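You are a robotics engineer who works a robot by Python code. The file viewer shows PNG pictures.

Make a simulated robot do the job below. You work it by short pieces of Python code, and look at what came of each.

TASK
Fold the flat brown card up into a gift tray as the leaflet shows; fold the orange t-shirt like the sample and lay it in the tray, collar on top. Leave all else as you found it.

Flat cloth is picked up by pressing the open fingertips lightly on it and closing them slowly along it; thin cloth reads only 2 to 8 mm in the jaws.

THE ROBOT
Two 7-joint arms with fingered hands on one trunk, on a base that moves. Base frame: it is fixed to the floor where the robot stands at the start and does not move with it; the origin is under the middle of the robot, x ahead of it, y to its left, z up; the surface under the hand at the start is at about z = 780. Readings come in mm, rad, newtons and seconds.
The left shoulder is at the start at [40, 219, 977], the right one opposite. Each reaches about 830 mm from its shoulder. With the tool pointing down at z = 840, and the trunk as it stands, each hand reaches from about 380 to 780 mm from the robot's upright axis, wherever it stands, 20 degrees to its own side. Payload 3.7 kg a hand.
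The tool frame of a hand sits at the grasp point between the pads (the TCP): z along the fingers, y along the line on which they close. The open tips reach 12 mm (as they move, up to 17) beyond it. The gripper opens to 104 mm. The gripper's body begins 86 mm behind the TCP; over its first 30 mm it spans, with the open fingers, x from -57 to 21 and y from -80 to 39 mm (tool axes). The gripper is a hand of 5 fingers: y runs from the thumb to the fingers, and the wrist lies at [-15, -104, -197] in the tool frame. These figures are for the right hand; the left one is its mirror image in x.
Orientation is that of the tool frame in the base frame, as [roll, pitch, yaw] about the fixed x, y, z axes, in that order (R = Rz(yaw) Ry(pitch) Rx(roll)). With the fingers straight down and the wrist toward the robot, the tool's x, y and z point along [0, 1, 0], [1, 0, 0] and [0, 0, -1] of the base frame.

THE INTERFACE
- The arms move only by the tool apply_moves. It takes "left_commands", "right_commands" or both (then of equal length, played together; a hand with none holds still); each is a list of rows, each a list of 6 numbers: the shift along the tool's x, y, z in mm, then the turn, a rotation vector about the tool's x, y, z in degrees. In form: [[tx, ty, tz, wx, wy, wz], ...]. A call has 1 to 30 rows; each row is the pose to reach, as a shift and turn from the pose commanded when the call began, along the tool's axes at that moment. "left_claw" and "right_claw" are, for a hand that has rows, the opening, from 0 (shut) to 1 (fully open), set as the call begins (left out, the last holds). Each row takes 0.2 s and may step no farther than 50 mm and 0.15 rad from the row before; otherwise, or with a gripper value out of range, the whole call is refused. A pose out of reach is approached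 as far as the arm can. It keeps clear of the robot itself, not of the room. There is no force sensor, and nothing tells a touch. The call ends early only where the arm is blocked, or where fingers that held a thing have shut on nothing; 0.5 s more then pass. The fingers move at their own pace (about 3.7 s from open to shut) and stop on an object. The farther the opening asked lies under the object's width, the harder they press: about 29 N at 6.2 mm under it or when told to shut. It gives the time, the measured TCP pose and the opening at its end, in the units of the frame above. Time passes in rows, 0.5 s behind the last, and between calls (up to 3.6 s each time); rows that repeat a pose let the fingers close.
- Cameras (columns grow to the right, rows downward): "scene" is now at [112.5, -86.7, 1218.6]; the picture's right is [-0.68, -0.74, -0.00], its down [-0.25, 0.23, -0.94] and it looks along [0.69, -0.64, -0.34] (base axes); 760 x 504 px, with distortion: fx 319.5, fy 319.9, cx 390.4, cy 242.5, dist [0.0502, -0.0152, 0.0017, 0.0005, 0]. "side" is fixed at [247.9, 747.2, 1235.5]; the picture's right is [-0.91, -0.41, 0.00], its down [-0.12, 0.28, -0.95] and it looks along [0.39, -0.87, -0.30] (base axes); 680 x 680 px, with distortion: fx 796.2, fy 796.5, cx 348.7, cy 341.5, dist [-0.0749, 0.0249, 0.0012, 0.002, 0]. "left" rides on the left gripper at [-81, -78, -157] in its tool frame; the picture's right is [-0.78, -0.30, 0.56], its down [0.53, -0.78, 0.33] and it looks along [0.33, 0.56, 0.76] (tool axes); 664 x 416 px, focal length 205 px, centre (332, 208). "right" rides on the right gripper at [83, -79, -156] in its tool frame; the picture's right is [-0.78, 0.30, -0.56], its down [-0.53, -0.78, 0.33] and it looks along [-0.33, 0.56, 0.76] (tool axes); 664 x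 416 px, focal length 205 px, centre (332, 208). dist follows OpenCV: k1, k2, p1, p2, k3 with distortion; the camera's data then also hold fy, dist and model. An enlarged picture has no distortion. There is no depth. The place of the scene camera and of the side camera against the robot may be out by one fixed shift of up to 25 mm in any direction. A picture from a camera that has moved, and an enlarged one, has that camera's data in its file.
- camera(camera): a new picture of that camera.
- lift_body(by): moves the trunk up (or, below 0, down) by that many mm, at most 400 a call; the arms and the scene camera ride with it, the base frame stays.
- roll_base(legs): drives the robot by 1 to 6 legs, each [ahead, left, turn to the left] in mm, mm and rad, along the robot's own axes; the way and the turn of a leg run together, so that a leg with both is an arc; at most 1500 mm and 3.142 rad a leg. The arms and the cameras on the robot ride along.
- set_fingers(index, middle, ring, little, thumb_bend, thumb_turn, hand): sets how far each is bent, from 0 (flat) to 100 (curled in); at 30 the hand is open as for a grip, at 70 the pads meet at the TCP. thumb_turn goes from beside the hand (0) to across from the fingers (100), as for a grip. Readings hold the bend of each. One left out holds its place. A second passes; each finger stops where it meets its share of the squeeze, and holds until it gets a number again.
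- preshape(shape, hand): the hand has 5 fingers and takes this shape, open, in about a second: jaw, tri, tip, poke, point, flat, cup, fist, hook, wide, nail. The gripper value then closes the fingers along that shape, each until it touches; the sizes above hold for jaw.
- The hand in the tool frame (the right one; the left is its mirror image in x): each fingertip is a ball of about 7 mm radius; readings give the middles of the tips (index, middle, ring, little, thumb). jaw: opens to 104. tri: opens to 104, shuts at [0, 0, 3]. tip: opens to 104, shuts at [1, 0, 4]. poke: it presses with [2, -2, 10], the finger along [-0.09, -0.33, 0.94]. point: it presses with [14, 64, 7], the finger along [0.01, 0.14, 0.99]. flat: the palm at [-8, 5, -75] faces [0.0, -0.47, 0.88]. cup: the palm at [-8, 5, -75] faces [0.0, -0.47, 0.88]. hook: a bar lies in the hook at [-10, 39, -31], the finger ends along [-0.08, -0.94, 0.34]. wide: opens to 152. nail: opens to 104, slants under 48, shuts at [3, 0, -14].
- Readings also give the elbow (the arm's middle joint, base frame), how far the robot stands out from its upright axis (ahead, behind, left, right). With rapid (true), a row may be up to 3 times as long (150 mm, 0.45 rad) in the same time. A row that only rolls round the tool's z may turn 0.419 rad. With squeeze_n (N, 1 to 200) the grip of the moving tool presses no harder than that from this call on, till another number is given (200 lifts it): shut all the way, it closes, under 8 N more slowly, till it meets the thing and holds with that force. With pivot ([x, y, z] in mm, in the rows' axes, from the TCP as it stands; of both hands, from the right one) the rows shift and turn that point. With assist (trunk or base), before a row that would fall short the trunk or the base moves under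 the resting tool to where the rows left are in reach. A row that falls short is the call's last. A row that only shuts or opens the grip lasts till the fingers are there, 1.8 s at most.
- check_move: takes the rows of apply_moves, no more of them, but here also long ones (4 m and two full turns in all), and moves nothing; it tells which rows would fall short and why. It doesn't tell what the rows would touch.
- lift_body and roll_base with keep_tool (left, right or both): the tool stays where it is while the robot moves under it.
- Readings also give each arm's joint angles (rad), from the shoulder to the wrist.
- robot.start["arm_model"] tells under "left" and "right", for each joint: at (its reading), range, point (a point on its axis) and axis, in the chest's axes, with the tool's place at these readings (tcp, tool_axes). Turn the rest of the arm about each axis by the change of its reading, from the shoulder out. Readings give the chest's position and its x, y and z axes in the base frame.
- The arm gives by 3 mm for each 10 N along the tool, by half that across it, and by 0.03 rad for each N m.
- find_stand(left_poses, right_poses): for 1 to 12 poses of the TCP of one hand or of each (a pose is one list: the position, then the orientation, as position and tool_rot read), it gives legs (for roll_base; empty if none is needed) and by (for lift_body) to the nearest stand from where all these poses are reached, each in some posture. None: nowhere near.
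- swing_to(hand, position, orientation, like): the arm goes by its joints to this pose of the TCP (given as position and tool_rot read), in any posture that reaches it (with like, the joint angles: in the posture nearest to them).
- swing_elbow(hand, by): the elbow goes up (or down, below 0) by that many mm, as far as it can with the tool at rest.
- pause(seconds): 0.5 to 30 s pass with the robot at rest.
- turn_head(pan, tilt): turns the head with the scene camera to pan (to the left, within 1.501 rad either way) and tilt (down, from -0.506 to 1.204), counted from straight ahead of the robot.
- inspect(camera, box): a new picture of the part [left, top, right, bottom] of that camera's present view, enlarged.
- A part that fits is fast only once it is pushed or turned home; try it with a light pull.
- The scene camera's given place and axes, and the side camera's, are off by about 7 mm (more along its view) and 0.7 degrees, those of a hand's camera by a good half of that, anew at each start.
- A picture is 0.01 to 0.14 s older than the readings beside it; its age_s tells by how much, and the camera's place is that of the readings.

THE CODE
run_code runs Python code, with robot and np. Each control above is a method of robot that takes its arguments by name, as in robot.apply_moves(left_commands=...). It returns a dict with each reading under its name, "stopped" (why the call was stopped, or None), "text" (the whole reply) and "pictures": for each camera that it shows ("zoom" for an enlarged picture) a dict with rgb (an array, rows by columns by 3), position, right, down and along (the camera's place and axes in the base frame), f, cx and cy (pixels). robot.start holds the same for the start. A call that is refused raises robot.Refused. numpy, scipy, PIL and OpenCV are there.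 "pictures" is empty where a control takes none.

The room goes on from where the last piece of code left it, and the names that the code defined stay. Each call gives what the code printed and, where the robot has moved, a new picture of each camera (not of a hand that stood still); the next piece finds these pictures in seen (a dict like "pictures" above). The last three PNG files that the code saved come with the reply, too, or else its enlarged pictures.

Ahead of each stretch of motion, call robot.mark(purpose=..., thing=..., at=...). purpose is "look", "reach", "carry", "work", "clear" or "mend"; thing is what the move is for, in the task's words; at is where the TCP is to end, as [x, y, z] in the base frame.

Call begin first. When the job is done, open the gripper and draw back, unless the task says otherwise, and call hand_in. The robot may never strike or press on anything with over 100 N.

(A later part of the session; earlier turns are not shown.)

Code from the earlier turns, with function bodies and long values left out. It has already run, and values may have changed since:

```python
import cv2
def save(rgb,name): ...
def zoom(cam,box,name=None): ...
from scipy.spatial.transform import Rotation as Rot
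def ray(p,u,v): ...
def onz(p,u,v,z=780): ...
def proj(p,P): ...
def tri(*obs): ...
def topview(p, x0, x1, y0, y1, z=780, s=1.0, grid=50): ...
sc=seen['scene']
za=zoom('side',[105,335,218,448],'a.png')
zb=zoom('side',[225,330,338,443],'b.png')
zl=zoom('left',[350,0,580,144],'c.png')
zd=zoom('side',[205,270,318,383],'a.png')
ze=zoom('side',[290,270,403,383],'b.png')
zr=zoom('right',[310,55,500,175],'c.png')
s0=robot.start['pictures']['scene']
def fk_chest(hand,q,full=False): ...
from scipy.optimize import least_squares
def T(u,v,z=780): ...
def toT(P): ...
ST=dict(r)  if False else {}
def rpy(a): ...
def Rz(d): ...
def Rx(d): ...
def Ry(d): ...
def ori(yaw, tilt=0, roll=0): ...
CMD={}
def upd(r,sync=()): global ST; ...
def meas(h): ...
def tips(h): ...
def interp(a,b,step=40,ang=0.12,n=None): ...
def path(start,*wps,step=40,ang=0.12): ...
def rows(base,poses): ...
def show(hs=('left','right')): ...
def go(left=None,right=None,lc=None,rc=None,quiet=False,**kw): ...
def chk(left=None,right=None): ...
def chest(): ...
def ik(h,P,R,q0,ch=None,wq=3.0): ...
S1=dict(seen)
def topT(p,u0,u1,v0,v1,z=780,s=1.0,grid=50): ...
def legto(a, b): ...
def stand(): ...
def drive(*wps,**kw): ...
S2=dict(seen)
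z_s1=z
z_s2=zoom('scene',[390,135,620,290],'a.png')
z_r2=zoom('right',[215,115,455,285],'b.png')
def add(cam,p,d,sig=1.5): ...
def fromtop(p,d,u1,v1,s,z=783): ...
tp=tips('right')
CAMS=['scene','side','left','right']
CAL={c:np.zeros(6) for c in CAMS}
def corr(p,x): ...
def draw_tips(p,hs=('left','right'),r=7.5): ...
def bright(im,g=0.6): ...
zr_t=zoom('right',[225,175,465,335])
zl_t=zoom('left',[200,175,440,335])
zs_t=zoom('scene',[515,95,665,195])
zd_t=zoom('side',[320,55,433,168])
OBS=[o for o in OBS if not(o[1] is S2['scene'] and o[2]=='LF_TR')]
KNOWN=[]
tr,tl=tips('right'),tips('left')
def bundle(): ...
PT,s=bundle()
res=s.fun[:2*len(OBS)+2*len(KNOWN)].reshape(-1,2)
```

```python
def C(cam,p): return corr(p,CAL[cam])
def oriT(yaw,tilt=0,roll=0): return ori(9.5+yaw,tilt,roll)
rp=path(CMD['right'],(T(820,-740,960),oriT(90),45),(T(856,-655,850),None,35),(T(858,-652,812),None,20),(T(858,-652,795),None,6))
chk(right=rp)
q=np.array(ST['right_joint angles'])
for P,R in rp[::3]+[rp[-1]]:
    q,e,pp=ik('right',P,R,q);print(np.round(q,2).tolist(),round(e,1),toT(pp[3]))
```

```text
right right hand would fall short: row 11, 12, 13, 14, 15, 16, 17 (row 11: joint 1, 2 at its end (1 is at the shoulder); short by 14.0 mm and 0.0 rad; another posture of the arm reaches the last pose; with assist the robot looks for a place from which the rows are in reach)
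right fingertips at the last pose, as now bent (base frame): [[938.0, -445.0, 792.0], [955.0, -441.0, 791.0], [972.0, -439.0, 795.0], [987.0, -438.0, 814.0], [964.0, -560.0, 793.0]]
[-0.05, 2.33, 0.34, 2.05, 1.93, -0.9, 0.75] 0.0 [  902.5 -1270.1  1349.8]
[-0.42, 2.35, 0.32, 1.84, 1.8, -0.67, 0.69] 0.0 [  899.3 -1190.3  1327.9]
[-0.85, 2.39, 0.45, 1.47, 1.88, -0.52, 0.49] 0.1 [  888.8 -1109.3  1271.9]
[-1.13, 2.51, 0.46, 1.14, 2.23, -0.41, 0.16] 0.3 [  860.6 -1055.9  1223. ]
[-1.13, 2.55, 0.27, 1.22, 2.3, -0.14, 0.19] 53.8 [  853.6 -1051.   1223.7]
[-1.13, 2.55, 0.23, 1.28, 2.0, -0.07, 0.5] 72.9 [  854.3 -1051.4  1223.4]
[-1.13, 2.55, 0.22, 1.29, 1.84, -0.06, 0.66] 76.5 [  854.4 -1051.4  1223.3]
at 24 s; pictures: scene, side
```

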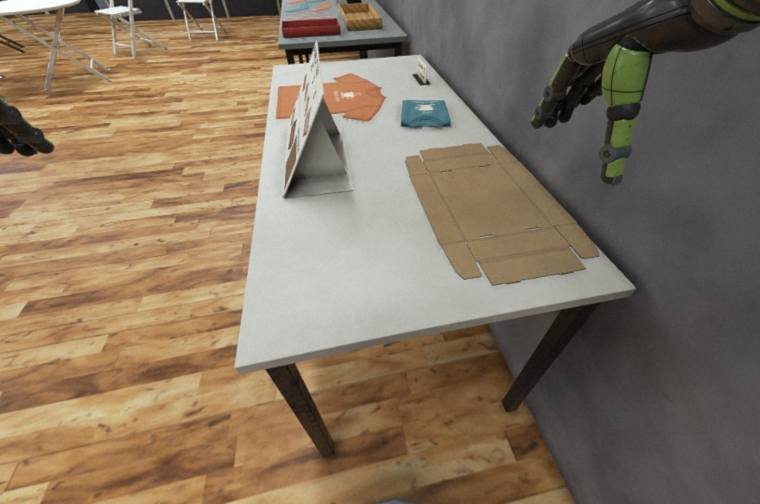

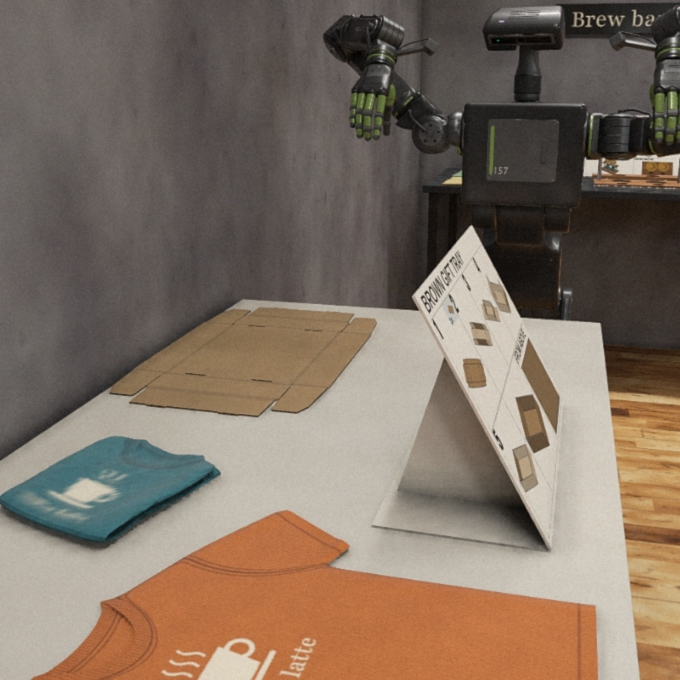

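```python
def chest_at(u,v,hd,z=None):
    c=T(u,v,z or ST['chest position'][2]);return c,Rz(hd+9.5)
ch=chest_at(415,-1305,90)
P1,R1=T(850,-670,900),oriT(90)
q0=np.array(ST['right_joint angles'])
for seed in ([1.4,0.6,-1.0,1.0,1.2,-1.2,0.8],[1.2,0.9,-0.8,1.0,1.5,-1.0,0.5],[1.3,0.5,-1.5,1.0,1.8,-1.0,0.5]):
    q,e,pp=ik('right',P1,R1,np.array(seed),ch);print(np.round(q,2).tolist(),round(e,1),toT(pp[3]))
    for t in(0.25,0.5,0.75):
        p,r_,pts_,_=fk_chest('right',q0+(q-q0)*t,True);print('   ',toT(ch[0]+ch[1]@p),toT(ch[0]+ch[1]@pts_[3]))
    for P,R in[(T(858,-652,795),oriT(90)),(T(720,-860,795),oriT(110)),(T(555,-812,795),oriT(180))]:
        q,e,pp=ik('right',P,R,q,ch);print('  ->',np.round(q,2).tolist(),round(e,1),toT(pp[3]))
```

```text
[1.24, 0.92, -1.07, 1.08, 1.22, -1.04, 0.11] 0.1 [  873.1 -1066.6  1070.4]
    [ 850.7 -867.2 1168.4] [  922.4 -1290.9  1255.1]
    [ 947.8 -828.4 1072.6] [  949.2 -1257.5  1148.8]
    [ 930.3 -755.4  954.4] [  931.5 -1171.   1078.7]
  -> [1.11, 0.77, -1.06, 0.78, 1.26, -0.82, -0.07] 0.1 [  839.7 -1045.6  1030.5]
  -> [0.79, 1.3, -1.14, 1.98, 0.97, -0.75, 0.48] 0.2 [  932.9 -1186.7  1062. ]
  -> [0.96, 0.66, -1.03, 1.42, 1.63, -1.26, -1.03] 0.2 [  814.4 -1046.5   987.5]
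[1.22, 0.91, -1.03, 1.08, 1.2, -1.05, 0.1] 0.0 [  872.  -1066.3  1066.8]
    [ 850.3 -866.7 1169.6] [  922.5 -1290.2  1254.9]
    [ 948.5 -828.1 1074.9] [  949.2 -1256.9  1148.3]
    [ 932.1 -755.3  956.3] [  931.2 -1170.7  1077. ]
  -> [1.1, 0.76, -1.03, 0.78, 1.24, -0.83, -0.07] 0.1 [  838.6 -1045.8  1027.9]
  -> [0.76, 1.29, -1.11, 1.98, 0.97, -0.76, 0.47] 0.1 [  932.6 -1187.6  1059.7]
  -> [0.95, 0.66, -1.02, 1.42, 1.62, -1.27, -1.03] 0.2 [  813.3 -1047.1   985.2]
[1.49, 0.96, -1.54, 1.08, 1.46, -0.88, 0.16] 0.0 [  879.8 -1067.1  1113.3]
    [ 856.1 -872.3 1153.8] [  922.1 -1299.2  1254. ]
    [ 936.1 -830.9 1042.1] [  949.3 -1263.2  1149.8]
    [ 902.9 -754.7  928.1] [  933.4 -1170.1  1094.4]
  -> [1.28, 0.8, -1.5, 0.78, 1.55, -0.68, -0.03] 0.1 [  846.4 -1040.1  1062.9]
  -> [1.11, 1.32, -1.51, 1.98, 0.97, -0.68, 0.55] 0.2 [  934.5 -1177.2  1085.6]
  -> [1.07, 0.71, -1.23, 1.42, 1.75, -1.15, -1.04] 0.2 [  823.8 -1039.5  1013.6]
at 24 s; pictures: none, as the robot has not moved
```

```python
def eul(R): return Rot.from_matrix(R).as_euler('xyz').tolist()
def swing(h,P,R,like=None):
    kw={} if like is None else {'like':[float(x) for x in like]}
    r=upd(robot.swing_to(hand=h,position=[float(x) for x in P],orientation=eul(R),**kw),(h,));print(r['stopped']);show([h]);return r
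robot.mark(purpose='reach',thing='flat brown card',at=T(858,-652,795).tolist())
drive((412,-1305,90))
if stand()[0]<425:
    swing('right',P1,R1,[1.24,0.92,-1.07,1.08,1.22,-1.04,0.11])
    rp=path(CMD['right'],(T(858,-652,830),oriT(90),30),(T(858,-652,808),None,15),(T(858,-652,795),None,5))
    chk(right=rp)
    r=go(right=rp);print(r['right_fingertips'],r['right_bend'])
```

```text
[[29.58, 47.72, 0.01]]
None [  412.7 -1304.9    89.3] [520.0, 370.0, 560.0, 520.0]
None
right T [ 850.4 -669.7  899.1] err [0. 0. 0.] rot err [0. 0. 0.] open 103.7 elbowT [  871.9 -1067.3  1064. ] q [1.21, 0.91, -1.0, 1.09, 1.18, -1.07, 0.1]
right every row is in reach
right fingertips at the last pose, as now bent (base frame): [[938.0, -445.0, 793.0], [954.0, -442.0, 792.0], [971.0, -439.0, 796.0], [986.0, -438.0, 815.0], [963.0, -560.0, 794.0]]
right T [ 856.9 -652.   796.8] err [-1.1  0.   1.8] rot err [-0.   0.4 -0.1] open 103.5 elbowT [  839.6 -1047.9  1024. ] q [1.08, 0.76, -0.98, 0.81, 1.2, -0.85, -0.07]
[[6.4, 58.2, 3.4], [-10.3, 59.2, 3.7], [-27.7, 59.4, 0.1], [-42.1, 56.4, -18.6], [-0.5, -59.8, 2.3]] [30.0, 30.0, 30.0, 30.0, 30.0, 97.0]
at 31 s; pictures: scene, right, left, side
```

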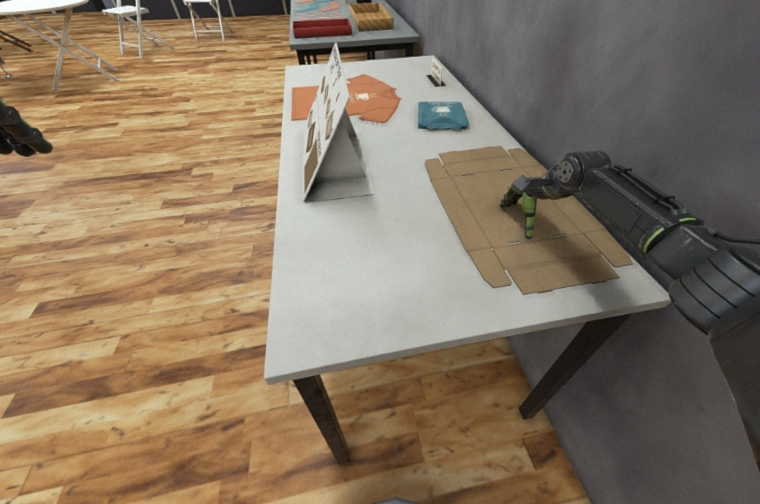

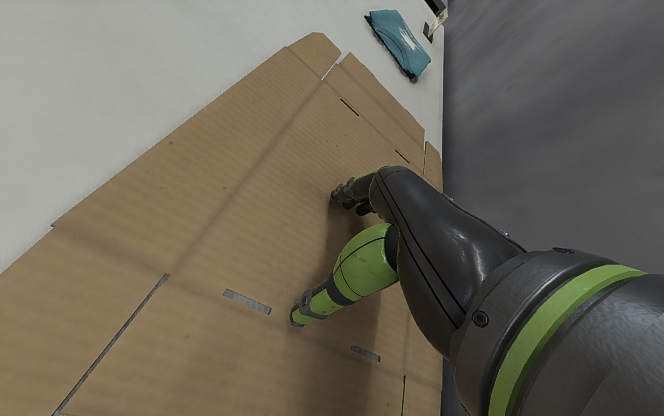

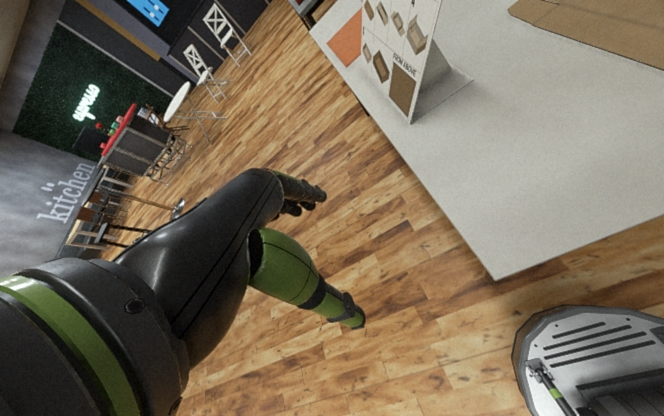

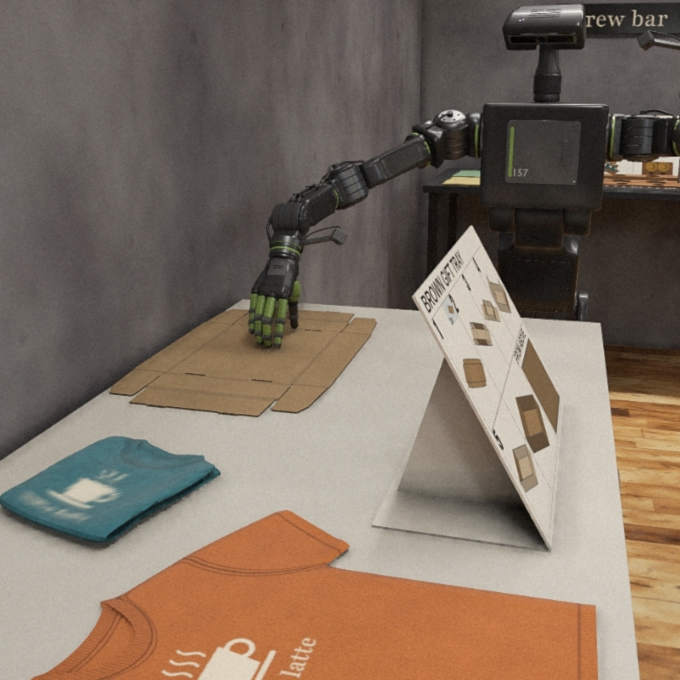

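```python
z1=zoom('side',[235,290,315,370]);save(bright(draw_tips(C('side',z1),['right'])),'a.png')
z2=zoom('scene',[485,175,570,250]);save(bright(draw_tips(C('scene',z2),['right'])),'b.png')
p=C('right',seen['right'])
for n,uv in dict(S_RN=(247,302),S_RF=(366,354),S_LN=(350,107),S_LF=(402,157),BC_RN=(167,275)).items():
    print(n,toT(onz(p,*uv,787)),toT(PT[n]))
```

```text
S_RN [ 817.  -717.3  787. ] [ 812.6 -725.8  787.3]
S_RF [ 935.4 -719.4  787. ] [ 931.4 -727.1  787.2]
S_LN [ 822.1 -437.9  787. ] [ 814.2 -443.7  787.3]
S_LF [ 937.7 -441.7  787. ] [ 932.5 -444.6  787.2]
BC_RN [ 764.4 -720.3  787. ] [ 758.7 -730.8  787.2]
at 31 s; pictures: a.png, b.png
```

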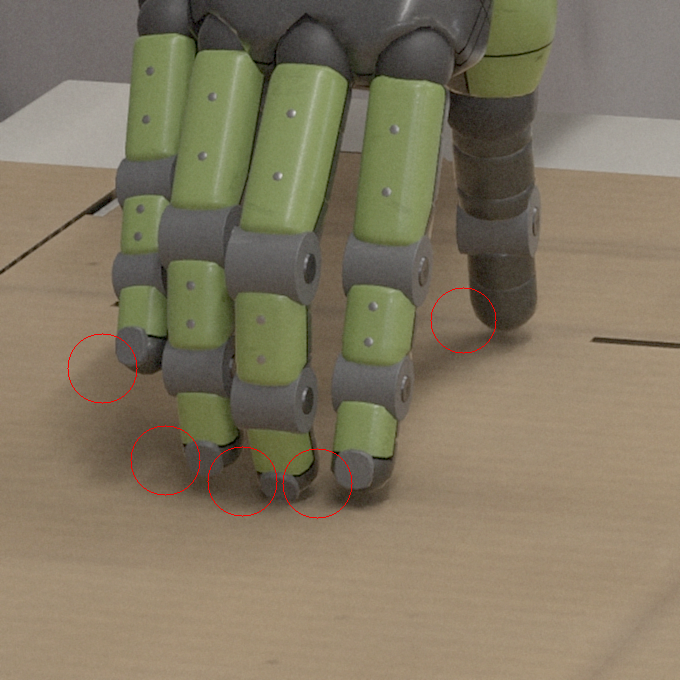

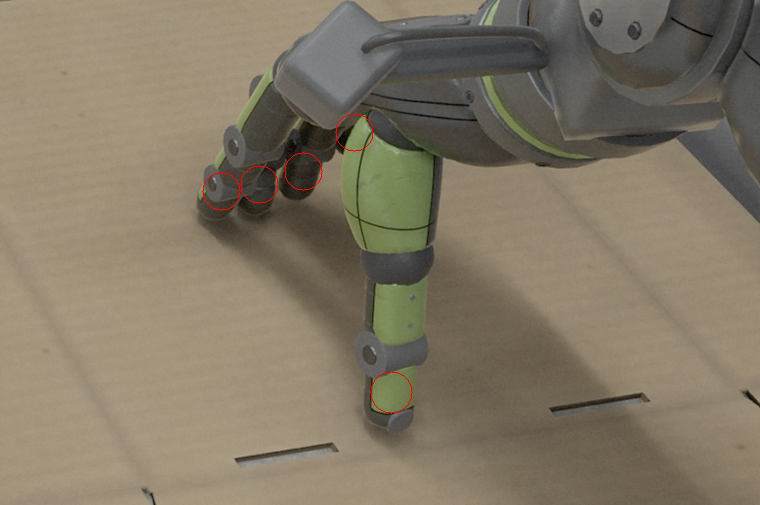

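```python
from scipy.interpolate import PchipInterpolator as PC
def r2(d): a=np.radians(d);return np.array([[np.cos(a),-np.sin(a)],[np.sin(a),np.cos(a)]])
poly=np.array([(-175,-147),(-160,-250),(-105,-281),(105,-281),(160,-250),(175,-147),(175,147),(160,250),(105,281),(-105,281),(-160,250),(-175,147)],float)
dense=np.vstack([np.linspace(poly[i],poly[(i+1)%12],10) for i in range(12)])
key=np.array([(878,-579,0),(820,-665,0),(745,-755,15),(665,-795,50),(575,-797,82),(490,-795,90)],float)
tt=np.linspace(0,1,len(key));sm=lambda t:t*t*(3-2*t)*0.6+0.4*t
cp=PC(tt,key)(sm(np.arange(1,27)/26))
off=np.array([21,73.]);rp=[(T(858,-652,790),oriT(90))]
mins=[]
for u,v,a in cp:
    W=dense@r2(a).T+[u,v]
    d=np.hypot(np.maximum(0,np.maximum(340-W[:,0],W[:,0]-535)),np.maximum(0,-478-W[:,1])).min()
    t_=np.array([u,v])-r2(a)@off;th=t_+r2(a)@[0,-60]
    mins.append((round(d),round(W[:,0].max()),round(th[1])))
    rp.append((T(t_[0],t_[1],790),oriT(90+a)))
print(mins);chk(right=rp)
if min(m[0] for m in mins)>35 and min(m[2] for m in mins)>-912:
    robot.mark(purpose='carry',thing='flat brown card',at=rp[-1][0].tolist())
    r=go(right=rp)
```

```text
[(163, 1048, -720), (157, 1042, -729), (150, 1035, -741), (141, 1026, -754), (131, 1016, -770), (121, 1004, -786), (110, 990, -805), (93, 979, -827), (65, 970, -851), (50, 964, -873), (48, 964, -889), (61, 967, -900), (67, 972, -906), (55, 970, -905), (46, 960, -897), (51, 941, -883), (76, 922, -866), (101, 900, -850), (121, 876, -839), (129, 854, -833), (134, 835, -827), (138, 817, -823), (140, 802, -820), (142, 789, -818), (142, 779, -817), (142, 771, -816)]
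right every row is in reach
right fingertips at the last pose, as now bent (base frame): [[633.0, -727.0, 789.0], [629.0, -710.0, 788.0], [626.0, -694.0, 792.0], [626.0, -679.0, 811.0], [747.0, -702.0, 790.0]]
Traceback (most recent call last):
  File "code23", line 20, in <module>
    r=go(right=rp)
  File "code11", line 59, in go
    r=robot.apply_moves(**a);upd(r);LOG.append(r['text'])
Refused: row 14 steps farther than a row can; nothing moved
at 31 s; pictures: scene, side
```

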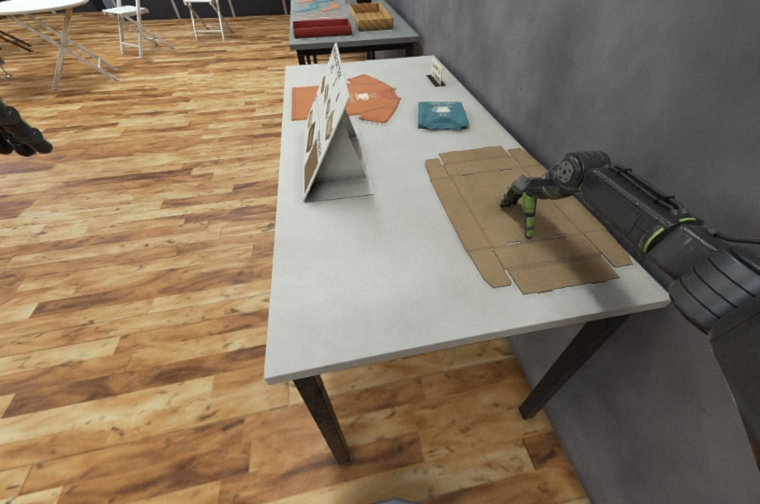

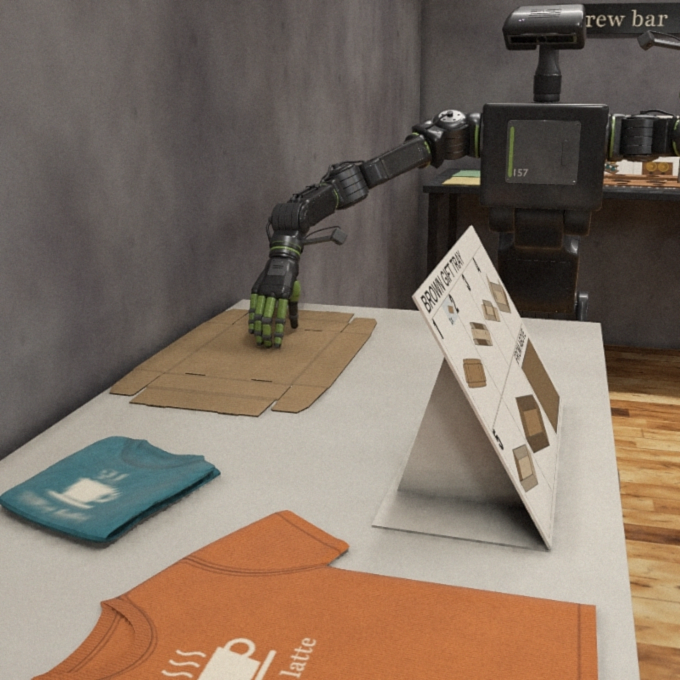

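```python
key=np.array([(878,-579,0),(825,-665,0),(765,-750,13),(700,-792,45),(610,-799,78),(490,-795,90)],float)
cp=PC(tt,key)(sm(np.arange(1,37)/36))
rp=[(T(858,-652,790),oriT(90))];mins=[]
for u,v,a in cp:
    W=dense@r2(a).T+[u,v]
    d=np.hypot(np.maximum(0,np.maximum(340-W[:,0],W[:,0]-535)),np.maximum(0,-478-W[:,1])).min()
    t_=np.array([u,v])-r2(a)@off;th=t_+r2(a)@[0,-60]
    mins.append((round(d),round(W[:,0].max()),round(th[1]),round(a)))
    rp.append((T(t_[0],t_[1],790),oriT(90+a)))
print(mins)
robot.mark(purpose='carry',thing='flat brown card',at=rp[-1][0].tolist())
r=go(right=rp[:14]);print(cp[12])
```

```text
[(165, 1050, -717, 0), (161, 1046, -724, 0), (157, 1042, -731, 0), (152, 1037, -740, 0), (146, 1031, -750, 0), (139, 1024, -760, 0), (133, 1017, -771, 0), (127, 1010, -783, 0), (121, 1002, -795, 0), (114, 994, -809, 0), (103, 988, -824, 1), (88, 982, -840, 3), (70, 978, -856, 6), (58, 976, -870, 9), (60, 977, -882, 12), (58, 979, -891, 16), (66, 985, -899, 21), (76, 991, -904, 27), (78, 994, -906, 34), (71, 994, -905, 40), (54, 988, -900, 46), (53, 979, -892, 53), (52, 965, -882, 59), (70, 953, -872, 65), (88, 938, -862, 71), (103, 921, -853, 75), (115, 903, -846, 79), (124, 885, -840, 81), (130, 867, -835, 83), (134, 849, -830, 85), (137, 833, -826, 87), (140, 817, -823, 88), (141, 803, -820, 89), (142, 790, -818, 90), (142, 780, -817, 90), (142, 771, -816, 90)]
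right T [ 774.7 -793.9  795.8] err [-0.9  2.2  5.8] rot err [-1.2  0.2  0.4] open 103.1 elbowT [  920.3 -1164.9  1040.1] q [0.79, 1.19, -1.03, 1.74, 0.95, -0.82, 0.54]
[ 788.9 -721.4    6. ]
at 34 s; pictures: scene, right, side
```

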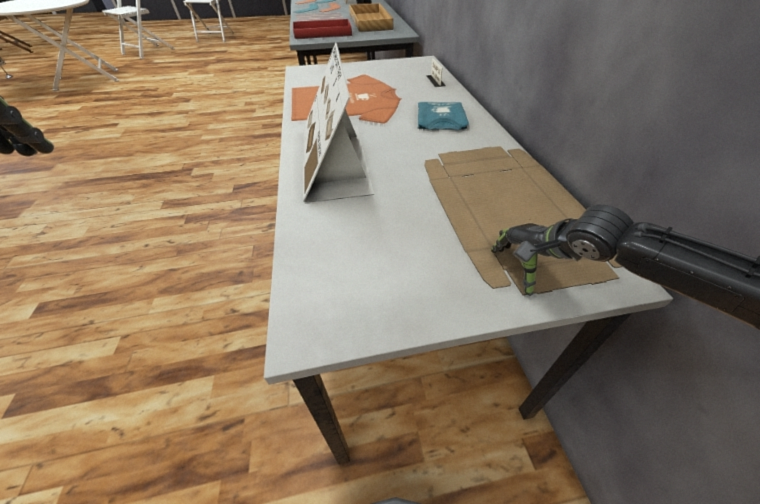

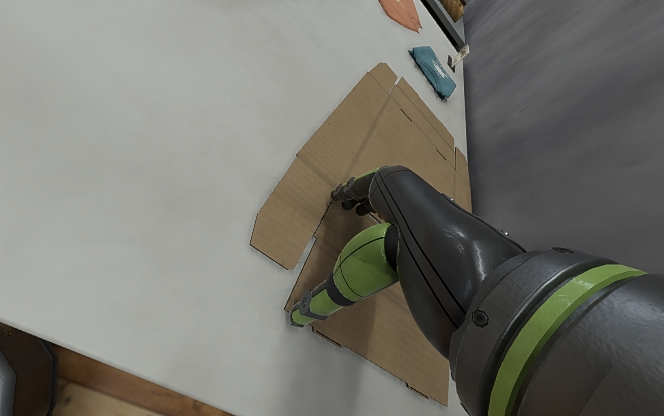

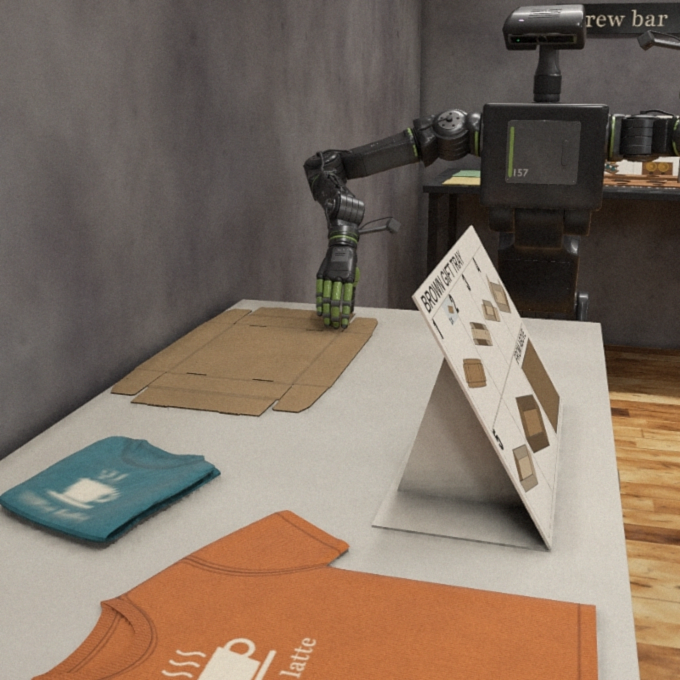

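```python
robot.mark(purpose='mend',thing='flat brown card',at=T(858,-632,805).tolist())
rp=path(CMD['right'],(T(780,-785,818),None,15),(T(845,-650,822),oriT(90),40),(T(858,-632,812),None,20))
go(right=rp)
r=upd(robot.preshape(shape='wide',hand='right'));print(r['right_fingertips'],r['right_bend'],r['right_opening'])
z1=zoom('side',[225,280,315,370]);save(bright(z1['rgb']),'a.png')
z2=zoom('scene',[475,165,580,250]);save(bright(z2['rgb']),'b.png')
```

```text
right T [ 856.9 -632.2  812.5] err [-1.1 -0.2  0.5] rot err [-0.   0.3 -0.1] open 104.0 elbowT [  820.7 -1026.5  1035.8] q [1.16, 0.68, -0.97, 0.66, 1.22, -0.87, -0.16]
[[6.0, 80.2, -14.7], [-11.0, 81.1, -11.6], [-27.9, 79.5, -12.5], [-45.1, 74.1, -34.2], [0.9, -82.9, -15.4]] [15.0, 17.0, 17.0, 5.0, 0.0, 100.0] 150.8
at 37 s; pictures: scene, right, side, a.png, b.png
```

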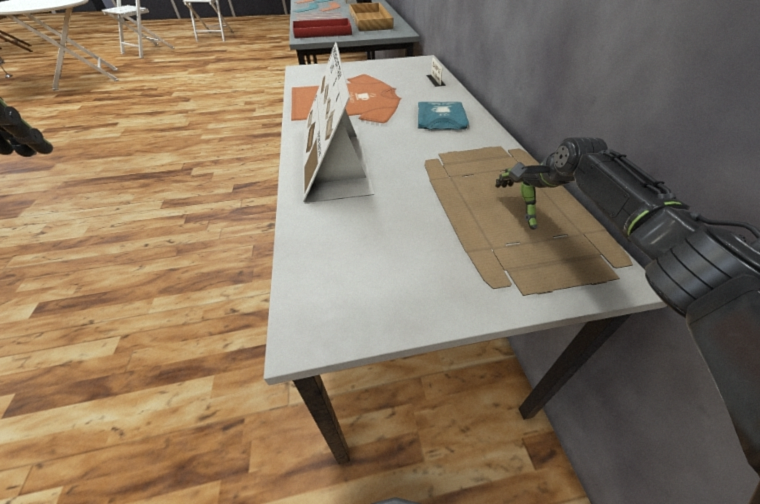

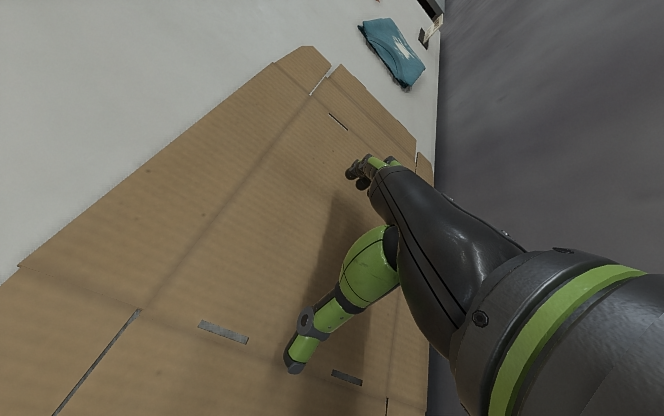

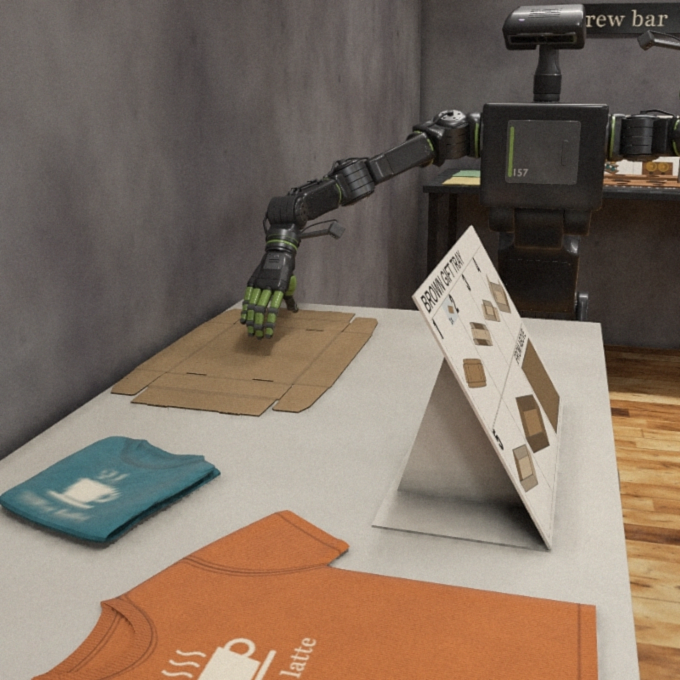

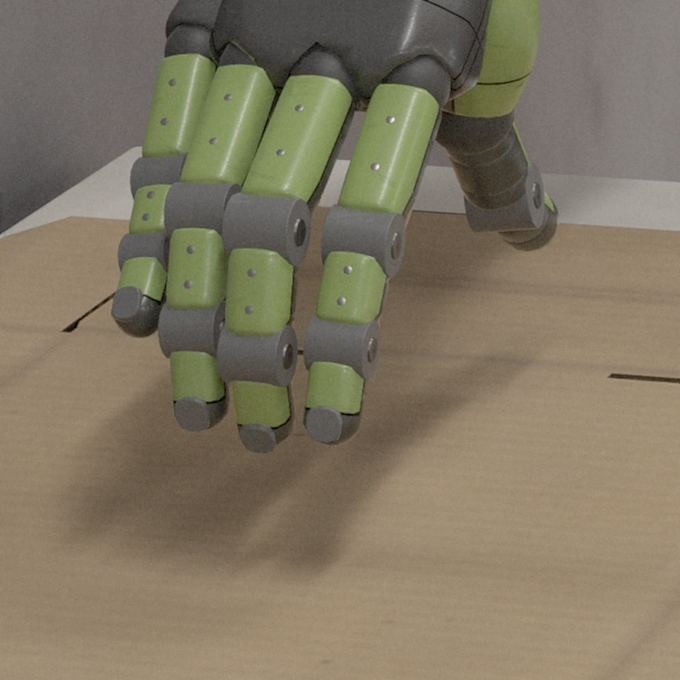

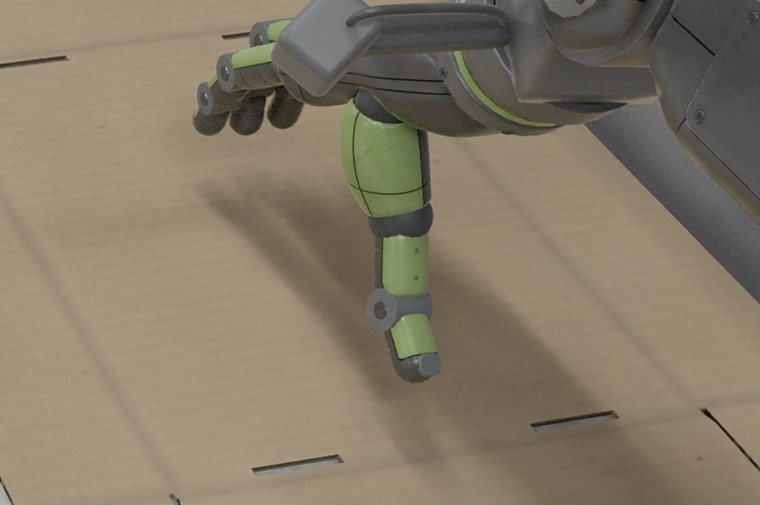

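```python
a=C('side',z1);b=C('scene',z2);P,R=meas('right')
def tool(X): return R.T@(X-P)
idip=tri((a,342,348),(b,214,96));itip=tri((a,333,416),(b,209,120));ipip=tri((a,363,243),(b,235,70))
tip_=tri((a,528,222),(b,415,360));tj=tri((a,505,200),(b,399,308))
for n,x in dict(ipip=ipip,idip=idip,itip=itip,thumbIP=tj,thumbtip=tip_).items(): print(n,tool(x[0]),x[1])
z3=zoom('right',[330,140,420,200]);save(bright(z3['rgb'],0.5),'a.png')
```

```text
ipip [ 18.   58.3 -52. ] [0.6, 0.6]
idip [ 16.2  70.6 -30.1] [0.4, 0.4]
itip [ 13.9  73.3 -14.6] [0.3, 0.3]
thumbIP [  7.6 -72.1 -27.8] [0.7, 0.7]
thumbtip [  7.4 -90.4 -17.1] [0.7, 0.7]
at 37 s; pictures: a.png
```

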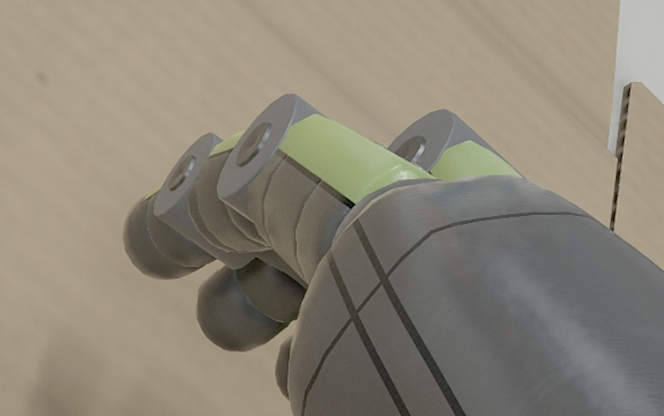

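```python
r=upd(robot.set_fingers(hand='right',middle=11,ring=15));print(r['right_fingertips'])
off=np.array([21,54.])
key=np.array([(879,-578,0),(825,-665,0),(765,-750,13),(700,-792,45),(610,-799,78),(490,-795,90)],float)
cp=PC(tt,key)(sm(np.arange(1,37)/36))
rp=[]
for u,v,a in cp:
    t_=np.array([u,v])-r2(a)@off;rp.append((T(t_[0],t_[1],773),oriT(90+a)))
dn=path(CMD['right'],(T(858,-632,786),None,14),(T(858,-632,773),None,5))
robot.mark(purpose='carry',thing='flat brown card',at=rp[-1][0].tolist())
r=go(right=dn+rp[:6]);print(cp[5],r['right_fingertips'])
```

```text
[[5.2, 81.2, -15.0], [-10.7, 86.7, -4.9], [-30.1, 80.2, -8.8], [-45.6, 78.0, -37.7], [0.9, -84.3, -14.6]]
right T [ 827.1 -677.   780. ] err [-1.6  3.6  7. ] rot err [-1.8  0.  -0.1] open 151.4 elbowT [  862.8 -1079.1  1015.1] q [0.98, 0.87, -1.04, 1.09, 1.1, -0.79, 0.19]
[ 849.7 -626.6    0. ] [[5.2, 81.2, -15.0], [-13.7, 92.9, -6.5], [-30.8, 80.6, -8.8], [-45.6, 78.0, -37.7], [0.9, -84.3, -14.6]]
at 41 s; pictures: scene, right, side
```

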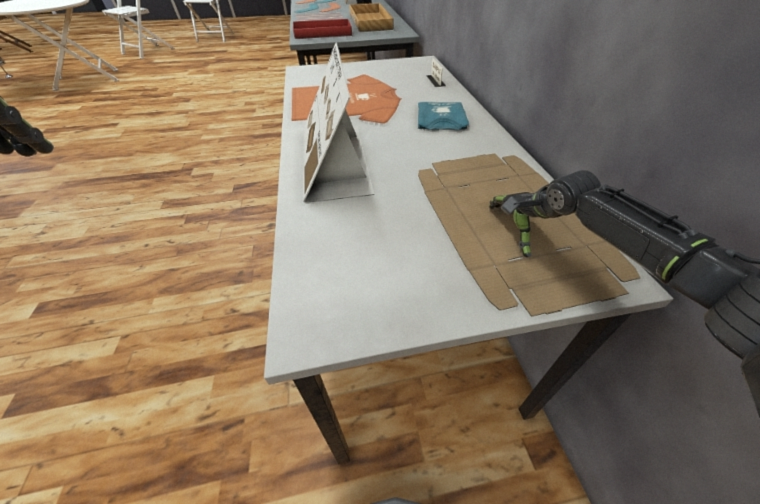

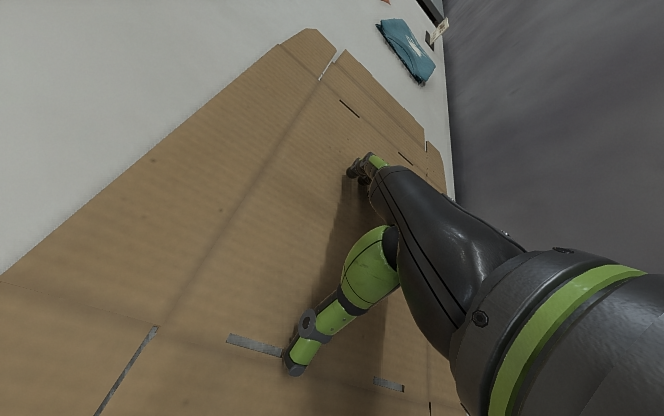

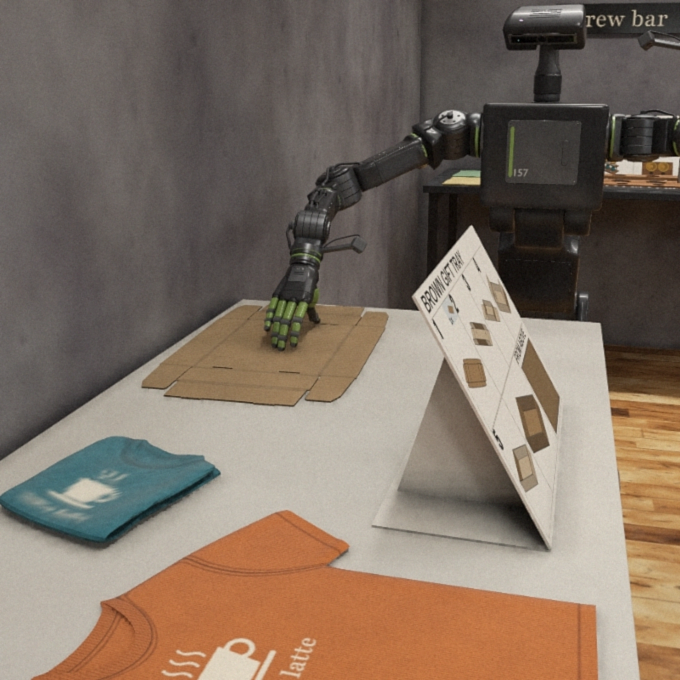

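```python
r=go(right=[(P+[0,0,1.5],R) for P,R in rp[6:19]]);print(cp[18],r['right_fingertips'])
save(topT(C('scene',robot.camera(camera='scene')['pictures']['scene']),200,1100,-1100,-400,786,1.0),'a.png')
```

```text
right T [ 734.1 -837.2  781. ] err [-1.   3.3  6.5] rot err [-1.9 -0.3  0.7] open 151.4 elbowT [  927.9 -1179.5  1051.9] q [0.79, 1.25, -1.12, 1.79, 1.34, -0.65, -0.1]
[ 722.5 -784.    33.8] [[7.0, 82.5, -15.5], [-6.2, 88.8, -6.7], [-29.9, 80.5, -9.5], [-45.6, 78.0, -37.7], [0.9, -84.3, -14.6]]
at 44 s; pictures: scene, right, side, a.png
```

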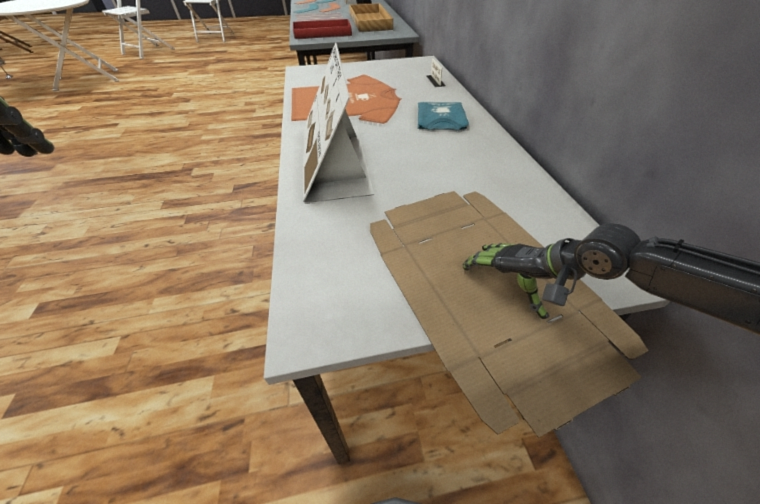

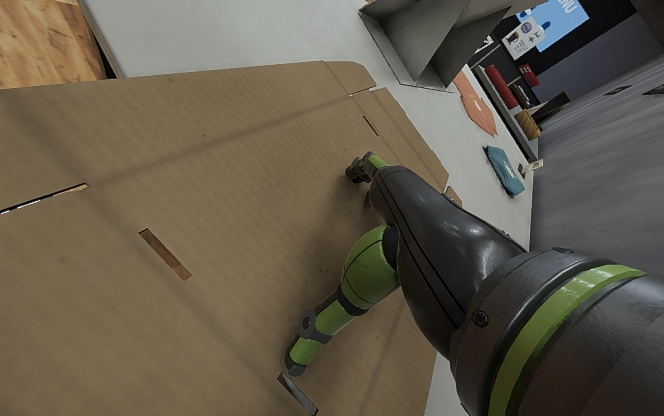

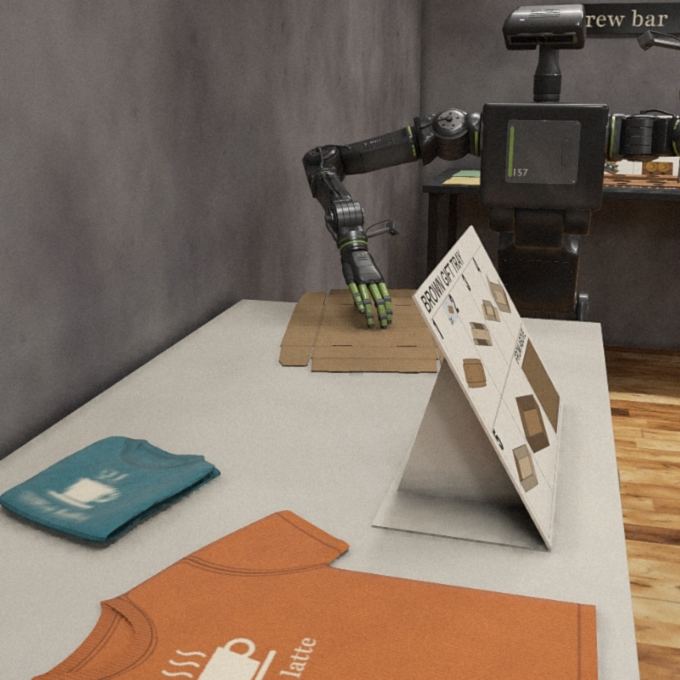

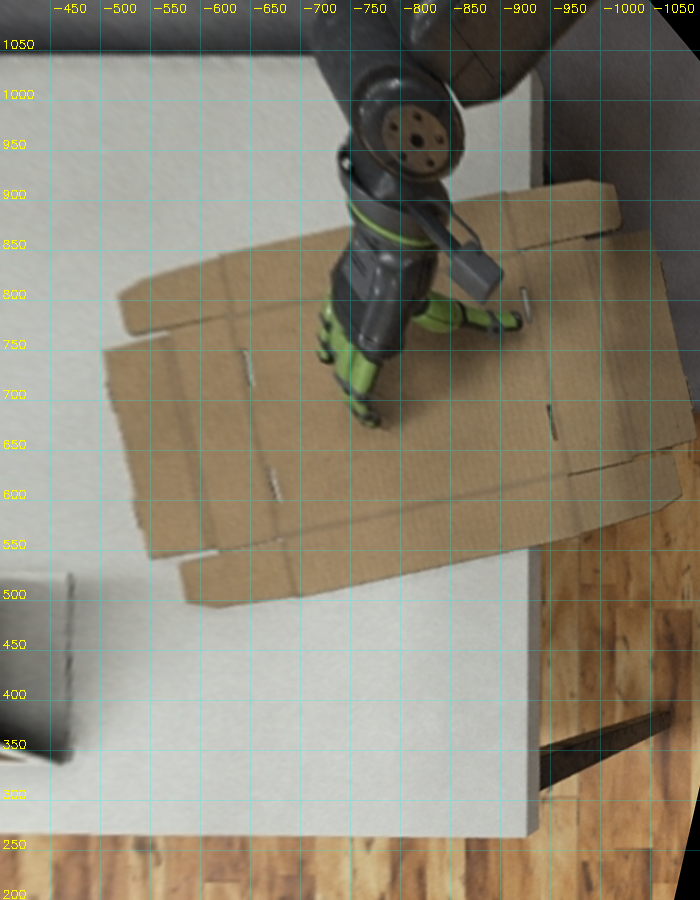

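```python
robot.mark(purpose='carry',thing='flat brown card',at=T(495,-865,775).tolist())
keep=CMD['right']
st=stand();r=drive((st[0],st[1]-70,90),keep_tool='right');show();print(r['right_fingertips'])
```

```text
[[-70.0, -0.44, 0.01]]
None [  414.8 -1374.5    90.6] [630.0, 370.0, 560.0, 560.0]
left T [ 138.1 -934.3 1150.9] err [0. 0. 0.] rot err [0. 0. 0.] open 103.7 elbowT [  -71.8 -1162.   1167.8] q [1.73, 1.03, -0.96, 1.95, 1.41, -1.83, 0.83]
right T [ 733.7 -836.4  781.9] err [0. 0. 0.] rot err [0. 0. 0.] open 151.2 elbowT [  900.1 -1195.   1028. ] q [0.88, 1.07, -1.09, 1.52, 1.43, -0.76, -0.26]
[[6.7, 81.7, -13.9], [-6.4, 92.3, -6.6], [-29.9, 78.0, -7.6], [-45.6, 78.0, -37.7], [1.1, -83.4, -14.4]]
at 47 s; pictures: scene, left, side
```

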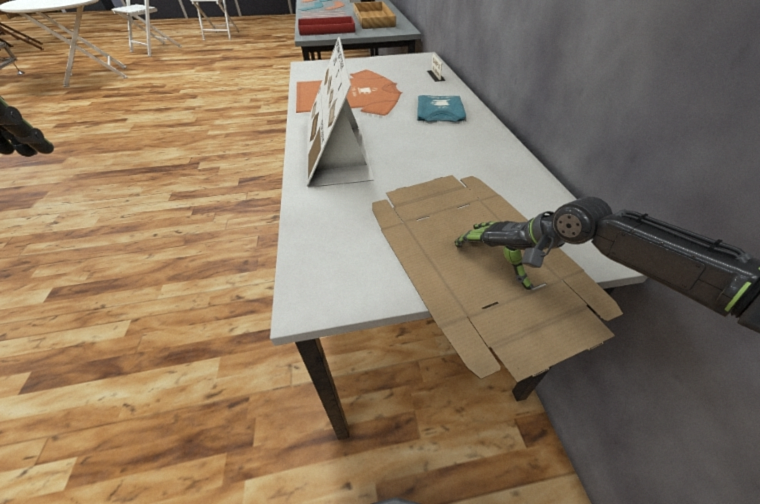

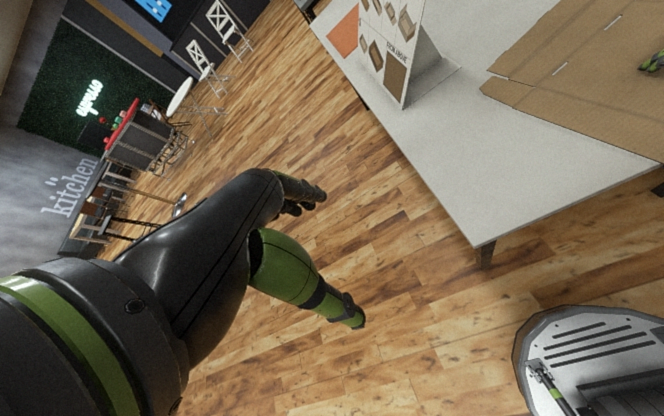

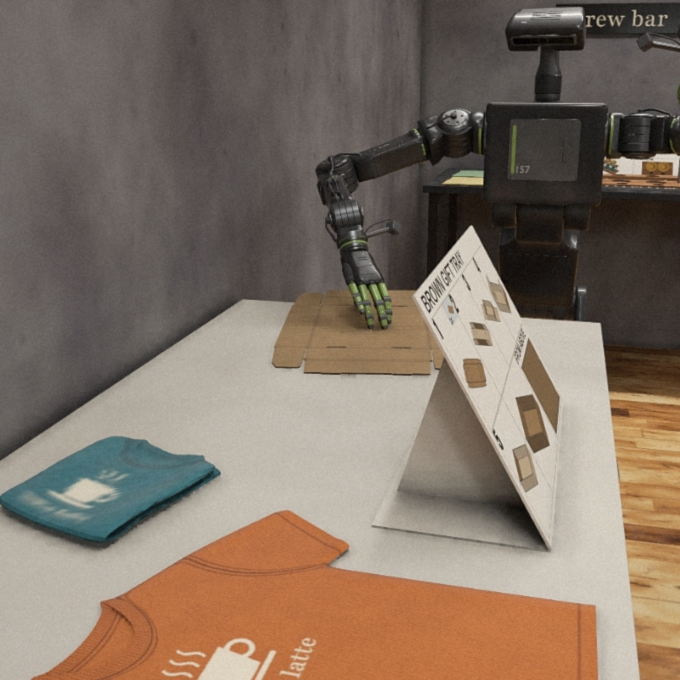

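```python
P,R=meas('right');p0=toT(P)
rp=path(CMD['right'],(T(p0[0],p0[1],776),oriT(123,1.5),6),(T(690,-860,776),oriT(105,1.5),14),(T(630,-872,776),oriT(90,1.5),14),ang=0.06)
r=go(right=rp);print(r['right_fingertips'])
def tv(u0=200,u1=1000,v0=-1200,v1=-400,z=786,s=1.0,name='a.png'):
    p=C('scene',robot.camera(camera='scene')['pictures']['scene']);save(topT(p,u0,u1,v0,v1,z,s),name)
tv()
```

```text
right T [ 628.7 -870.1  781.6] err [-1.3  1.9  5.6] rot err [-2.1  0.   0.1] open 151.2 elbowT [  865.9 -1168.7   988. ] q [0.82, 0.89, -1.12, 1.91, 0.55, -1.19, 1.03]
[[6.3, 82.2, -15.4], [-7.7, 91.0, -6.3], [-34.8, 81.7, -11.0], [-46.9, 78.1, -38.3], [1.1, -83.4, -14.4]]
at 50 s; pictures: scene, right, side, a.png
```

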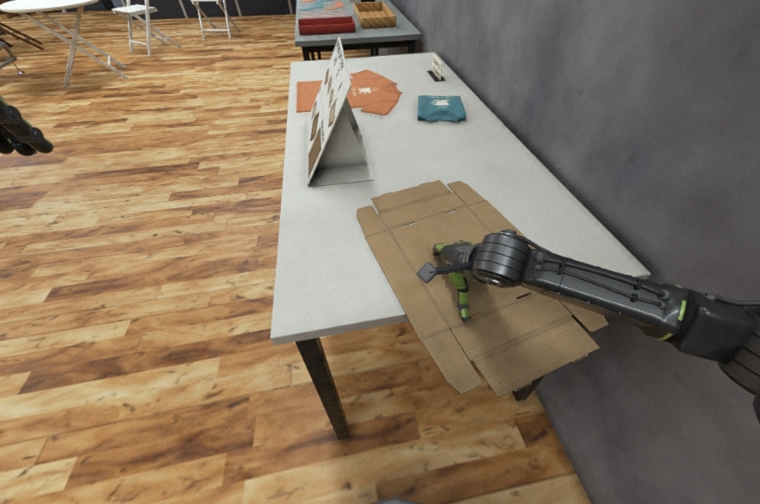

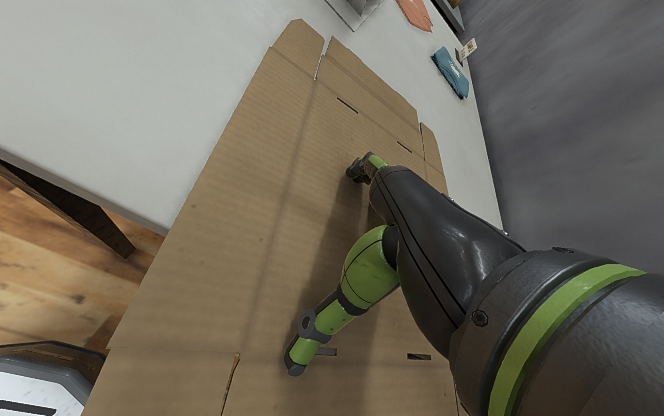

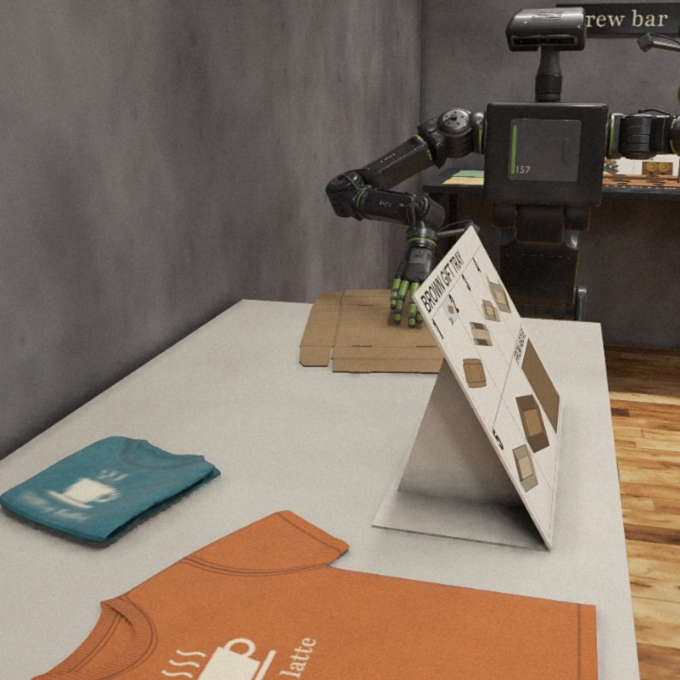

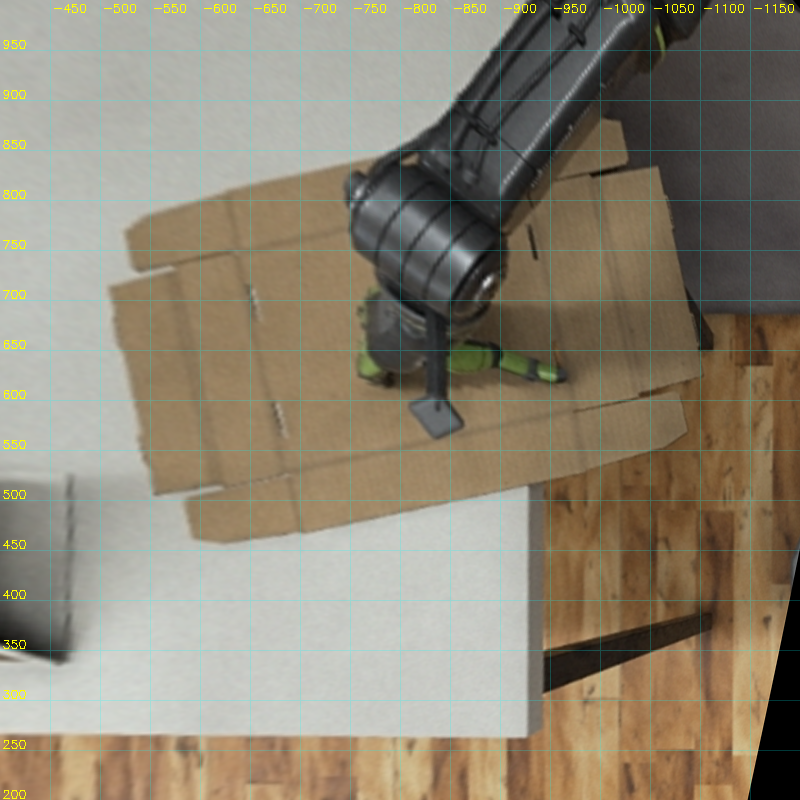

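```python
z=zoom('scene',[345,165,625,405]);pz=C('scene',z)
save(topT(pz,440,900,-1120,-490,786.5,1.8,grid=50),'a.png')
```

```text
at 50 s; pictures: a.png
```

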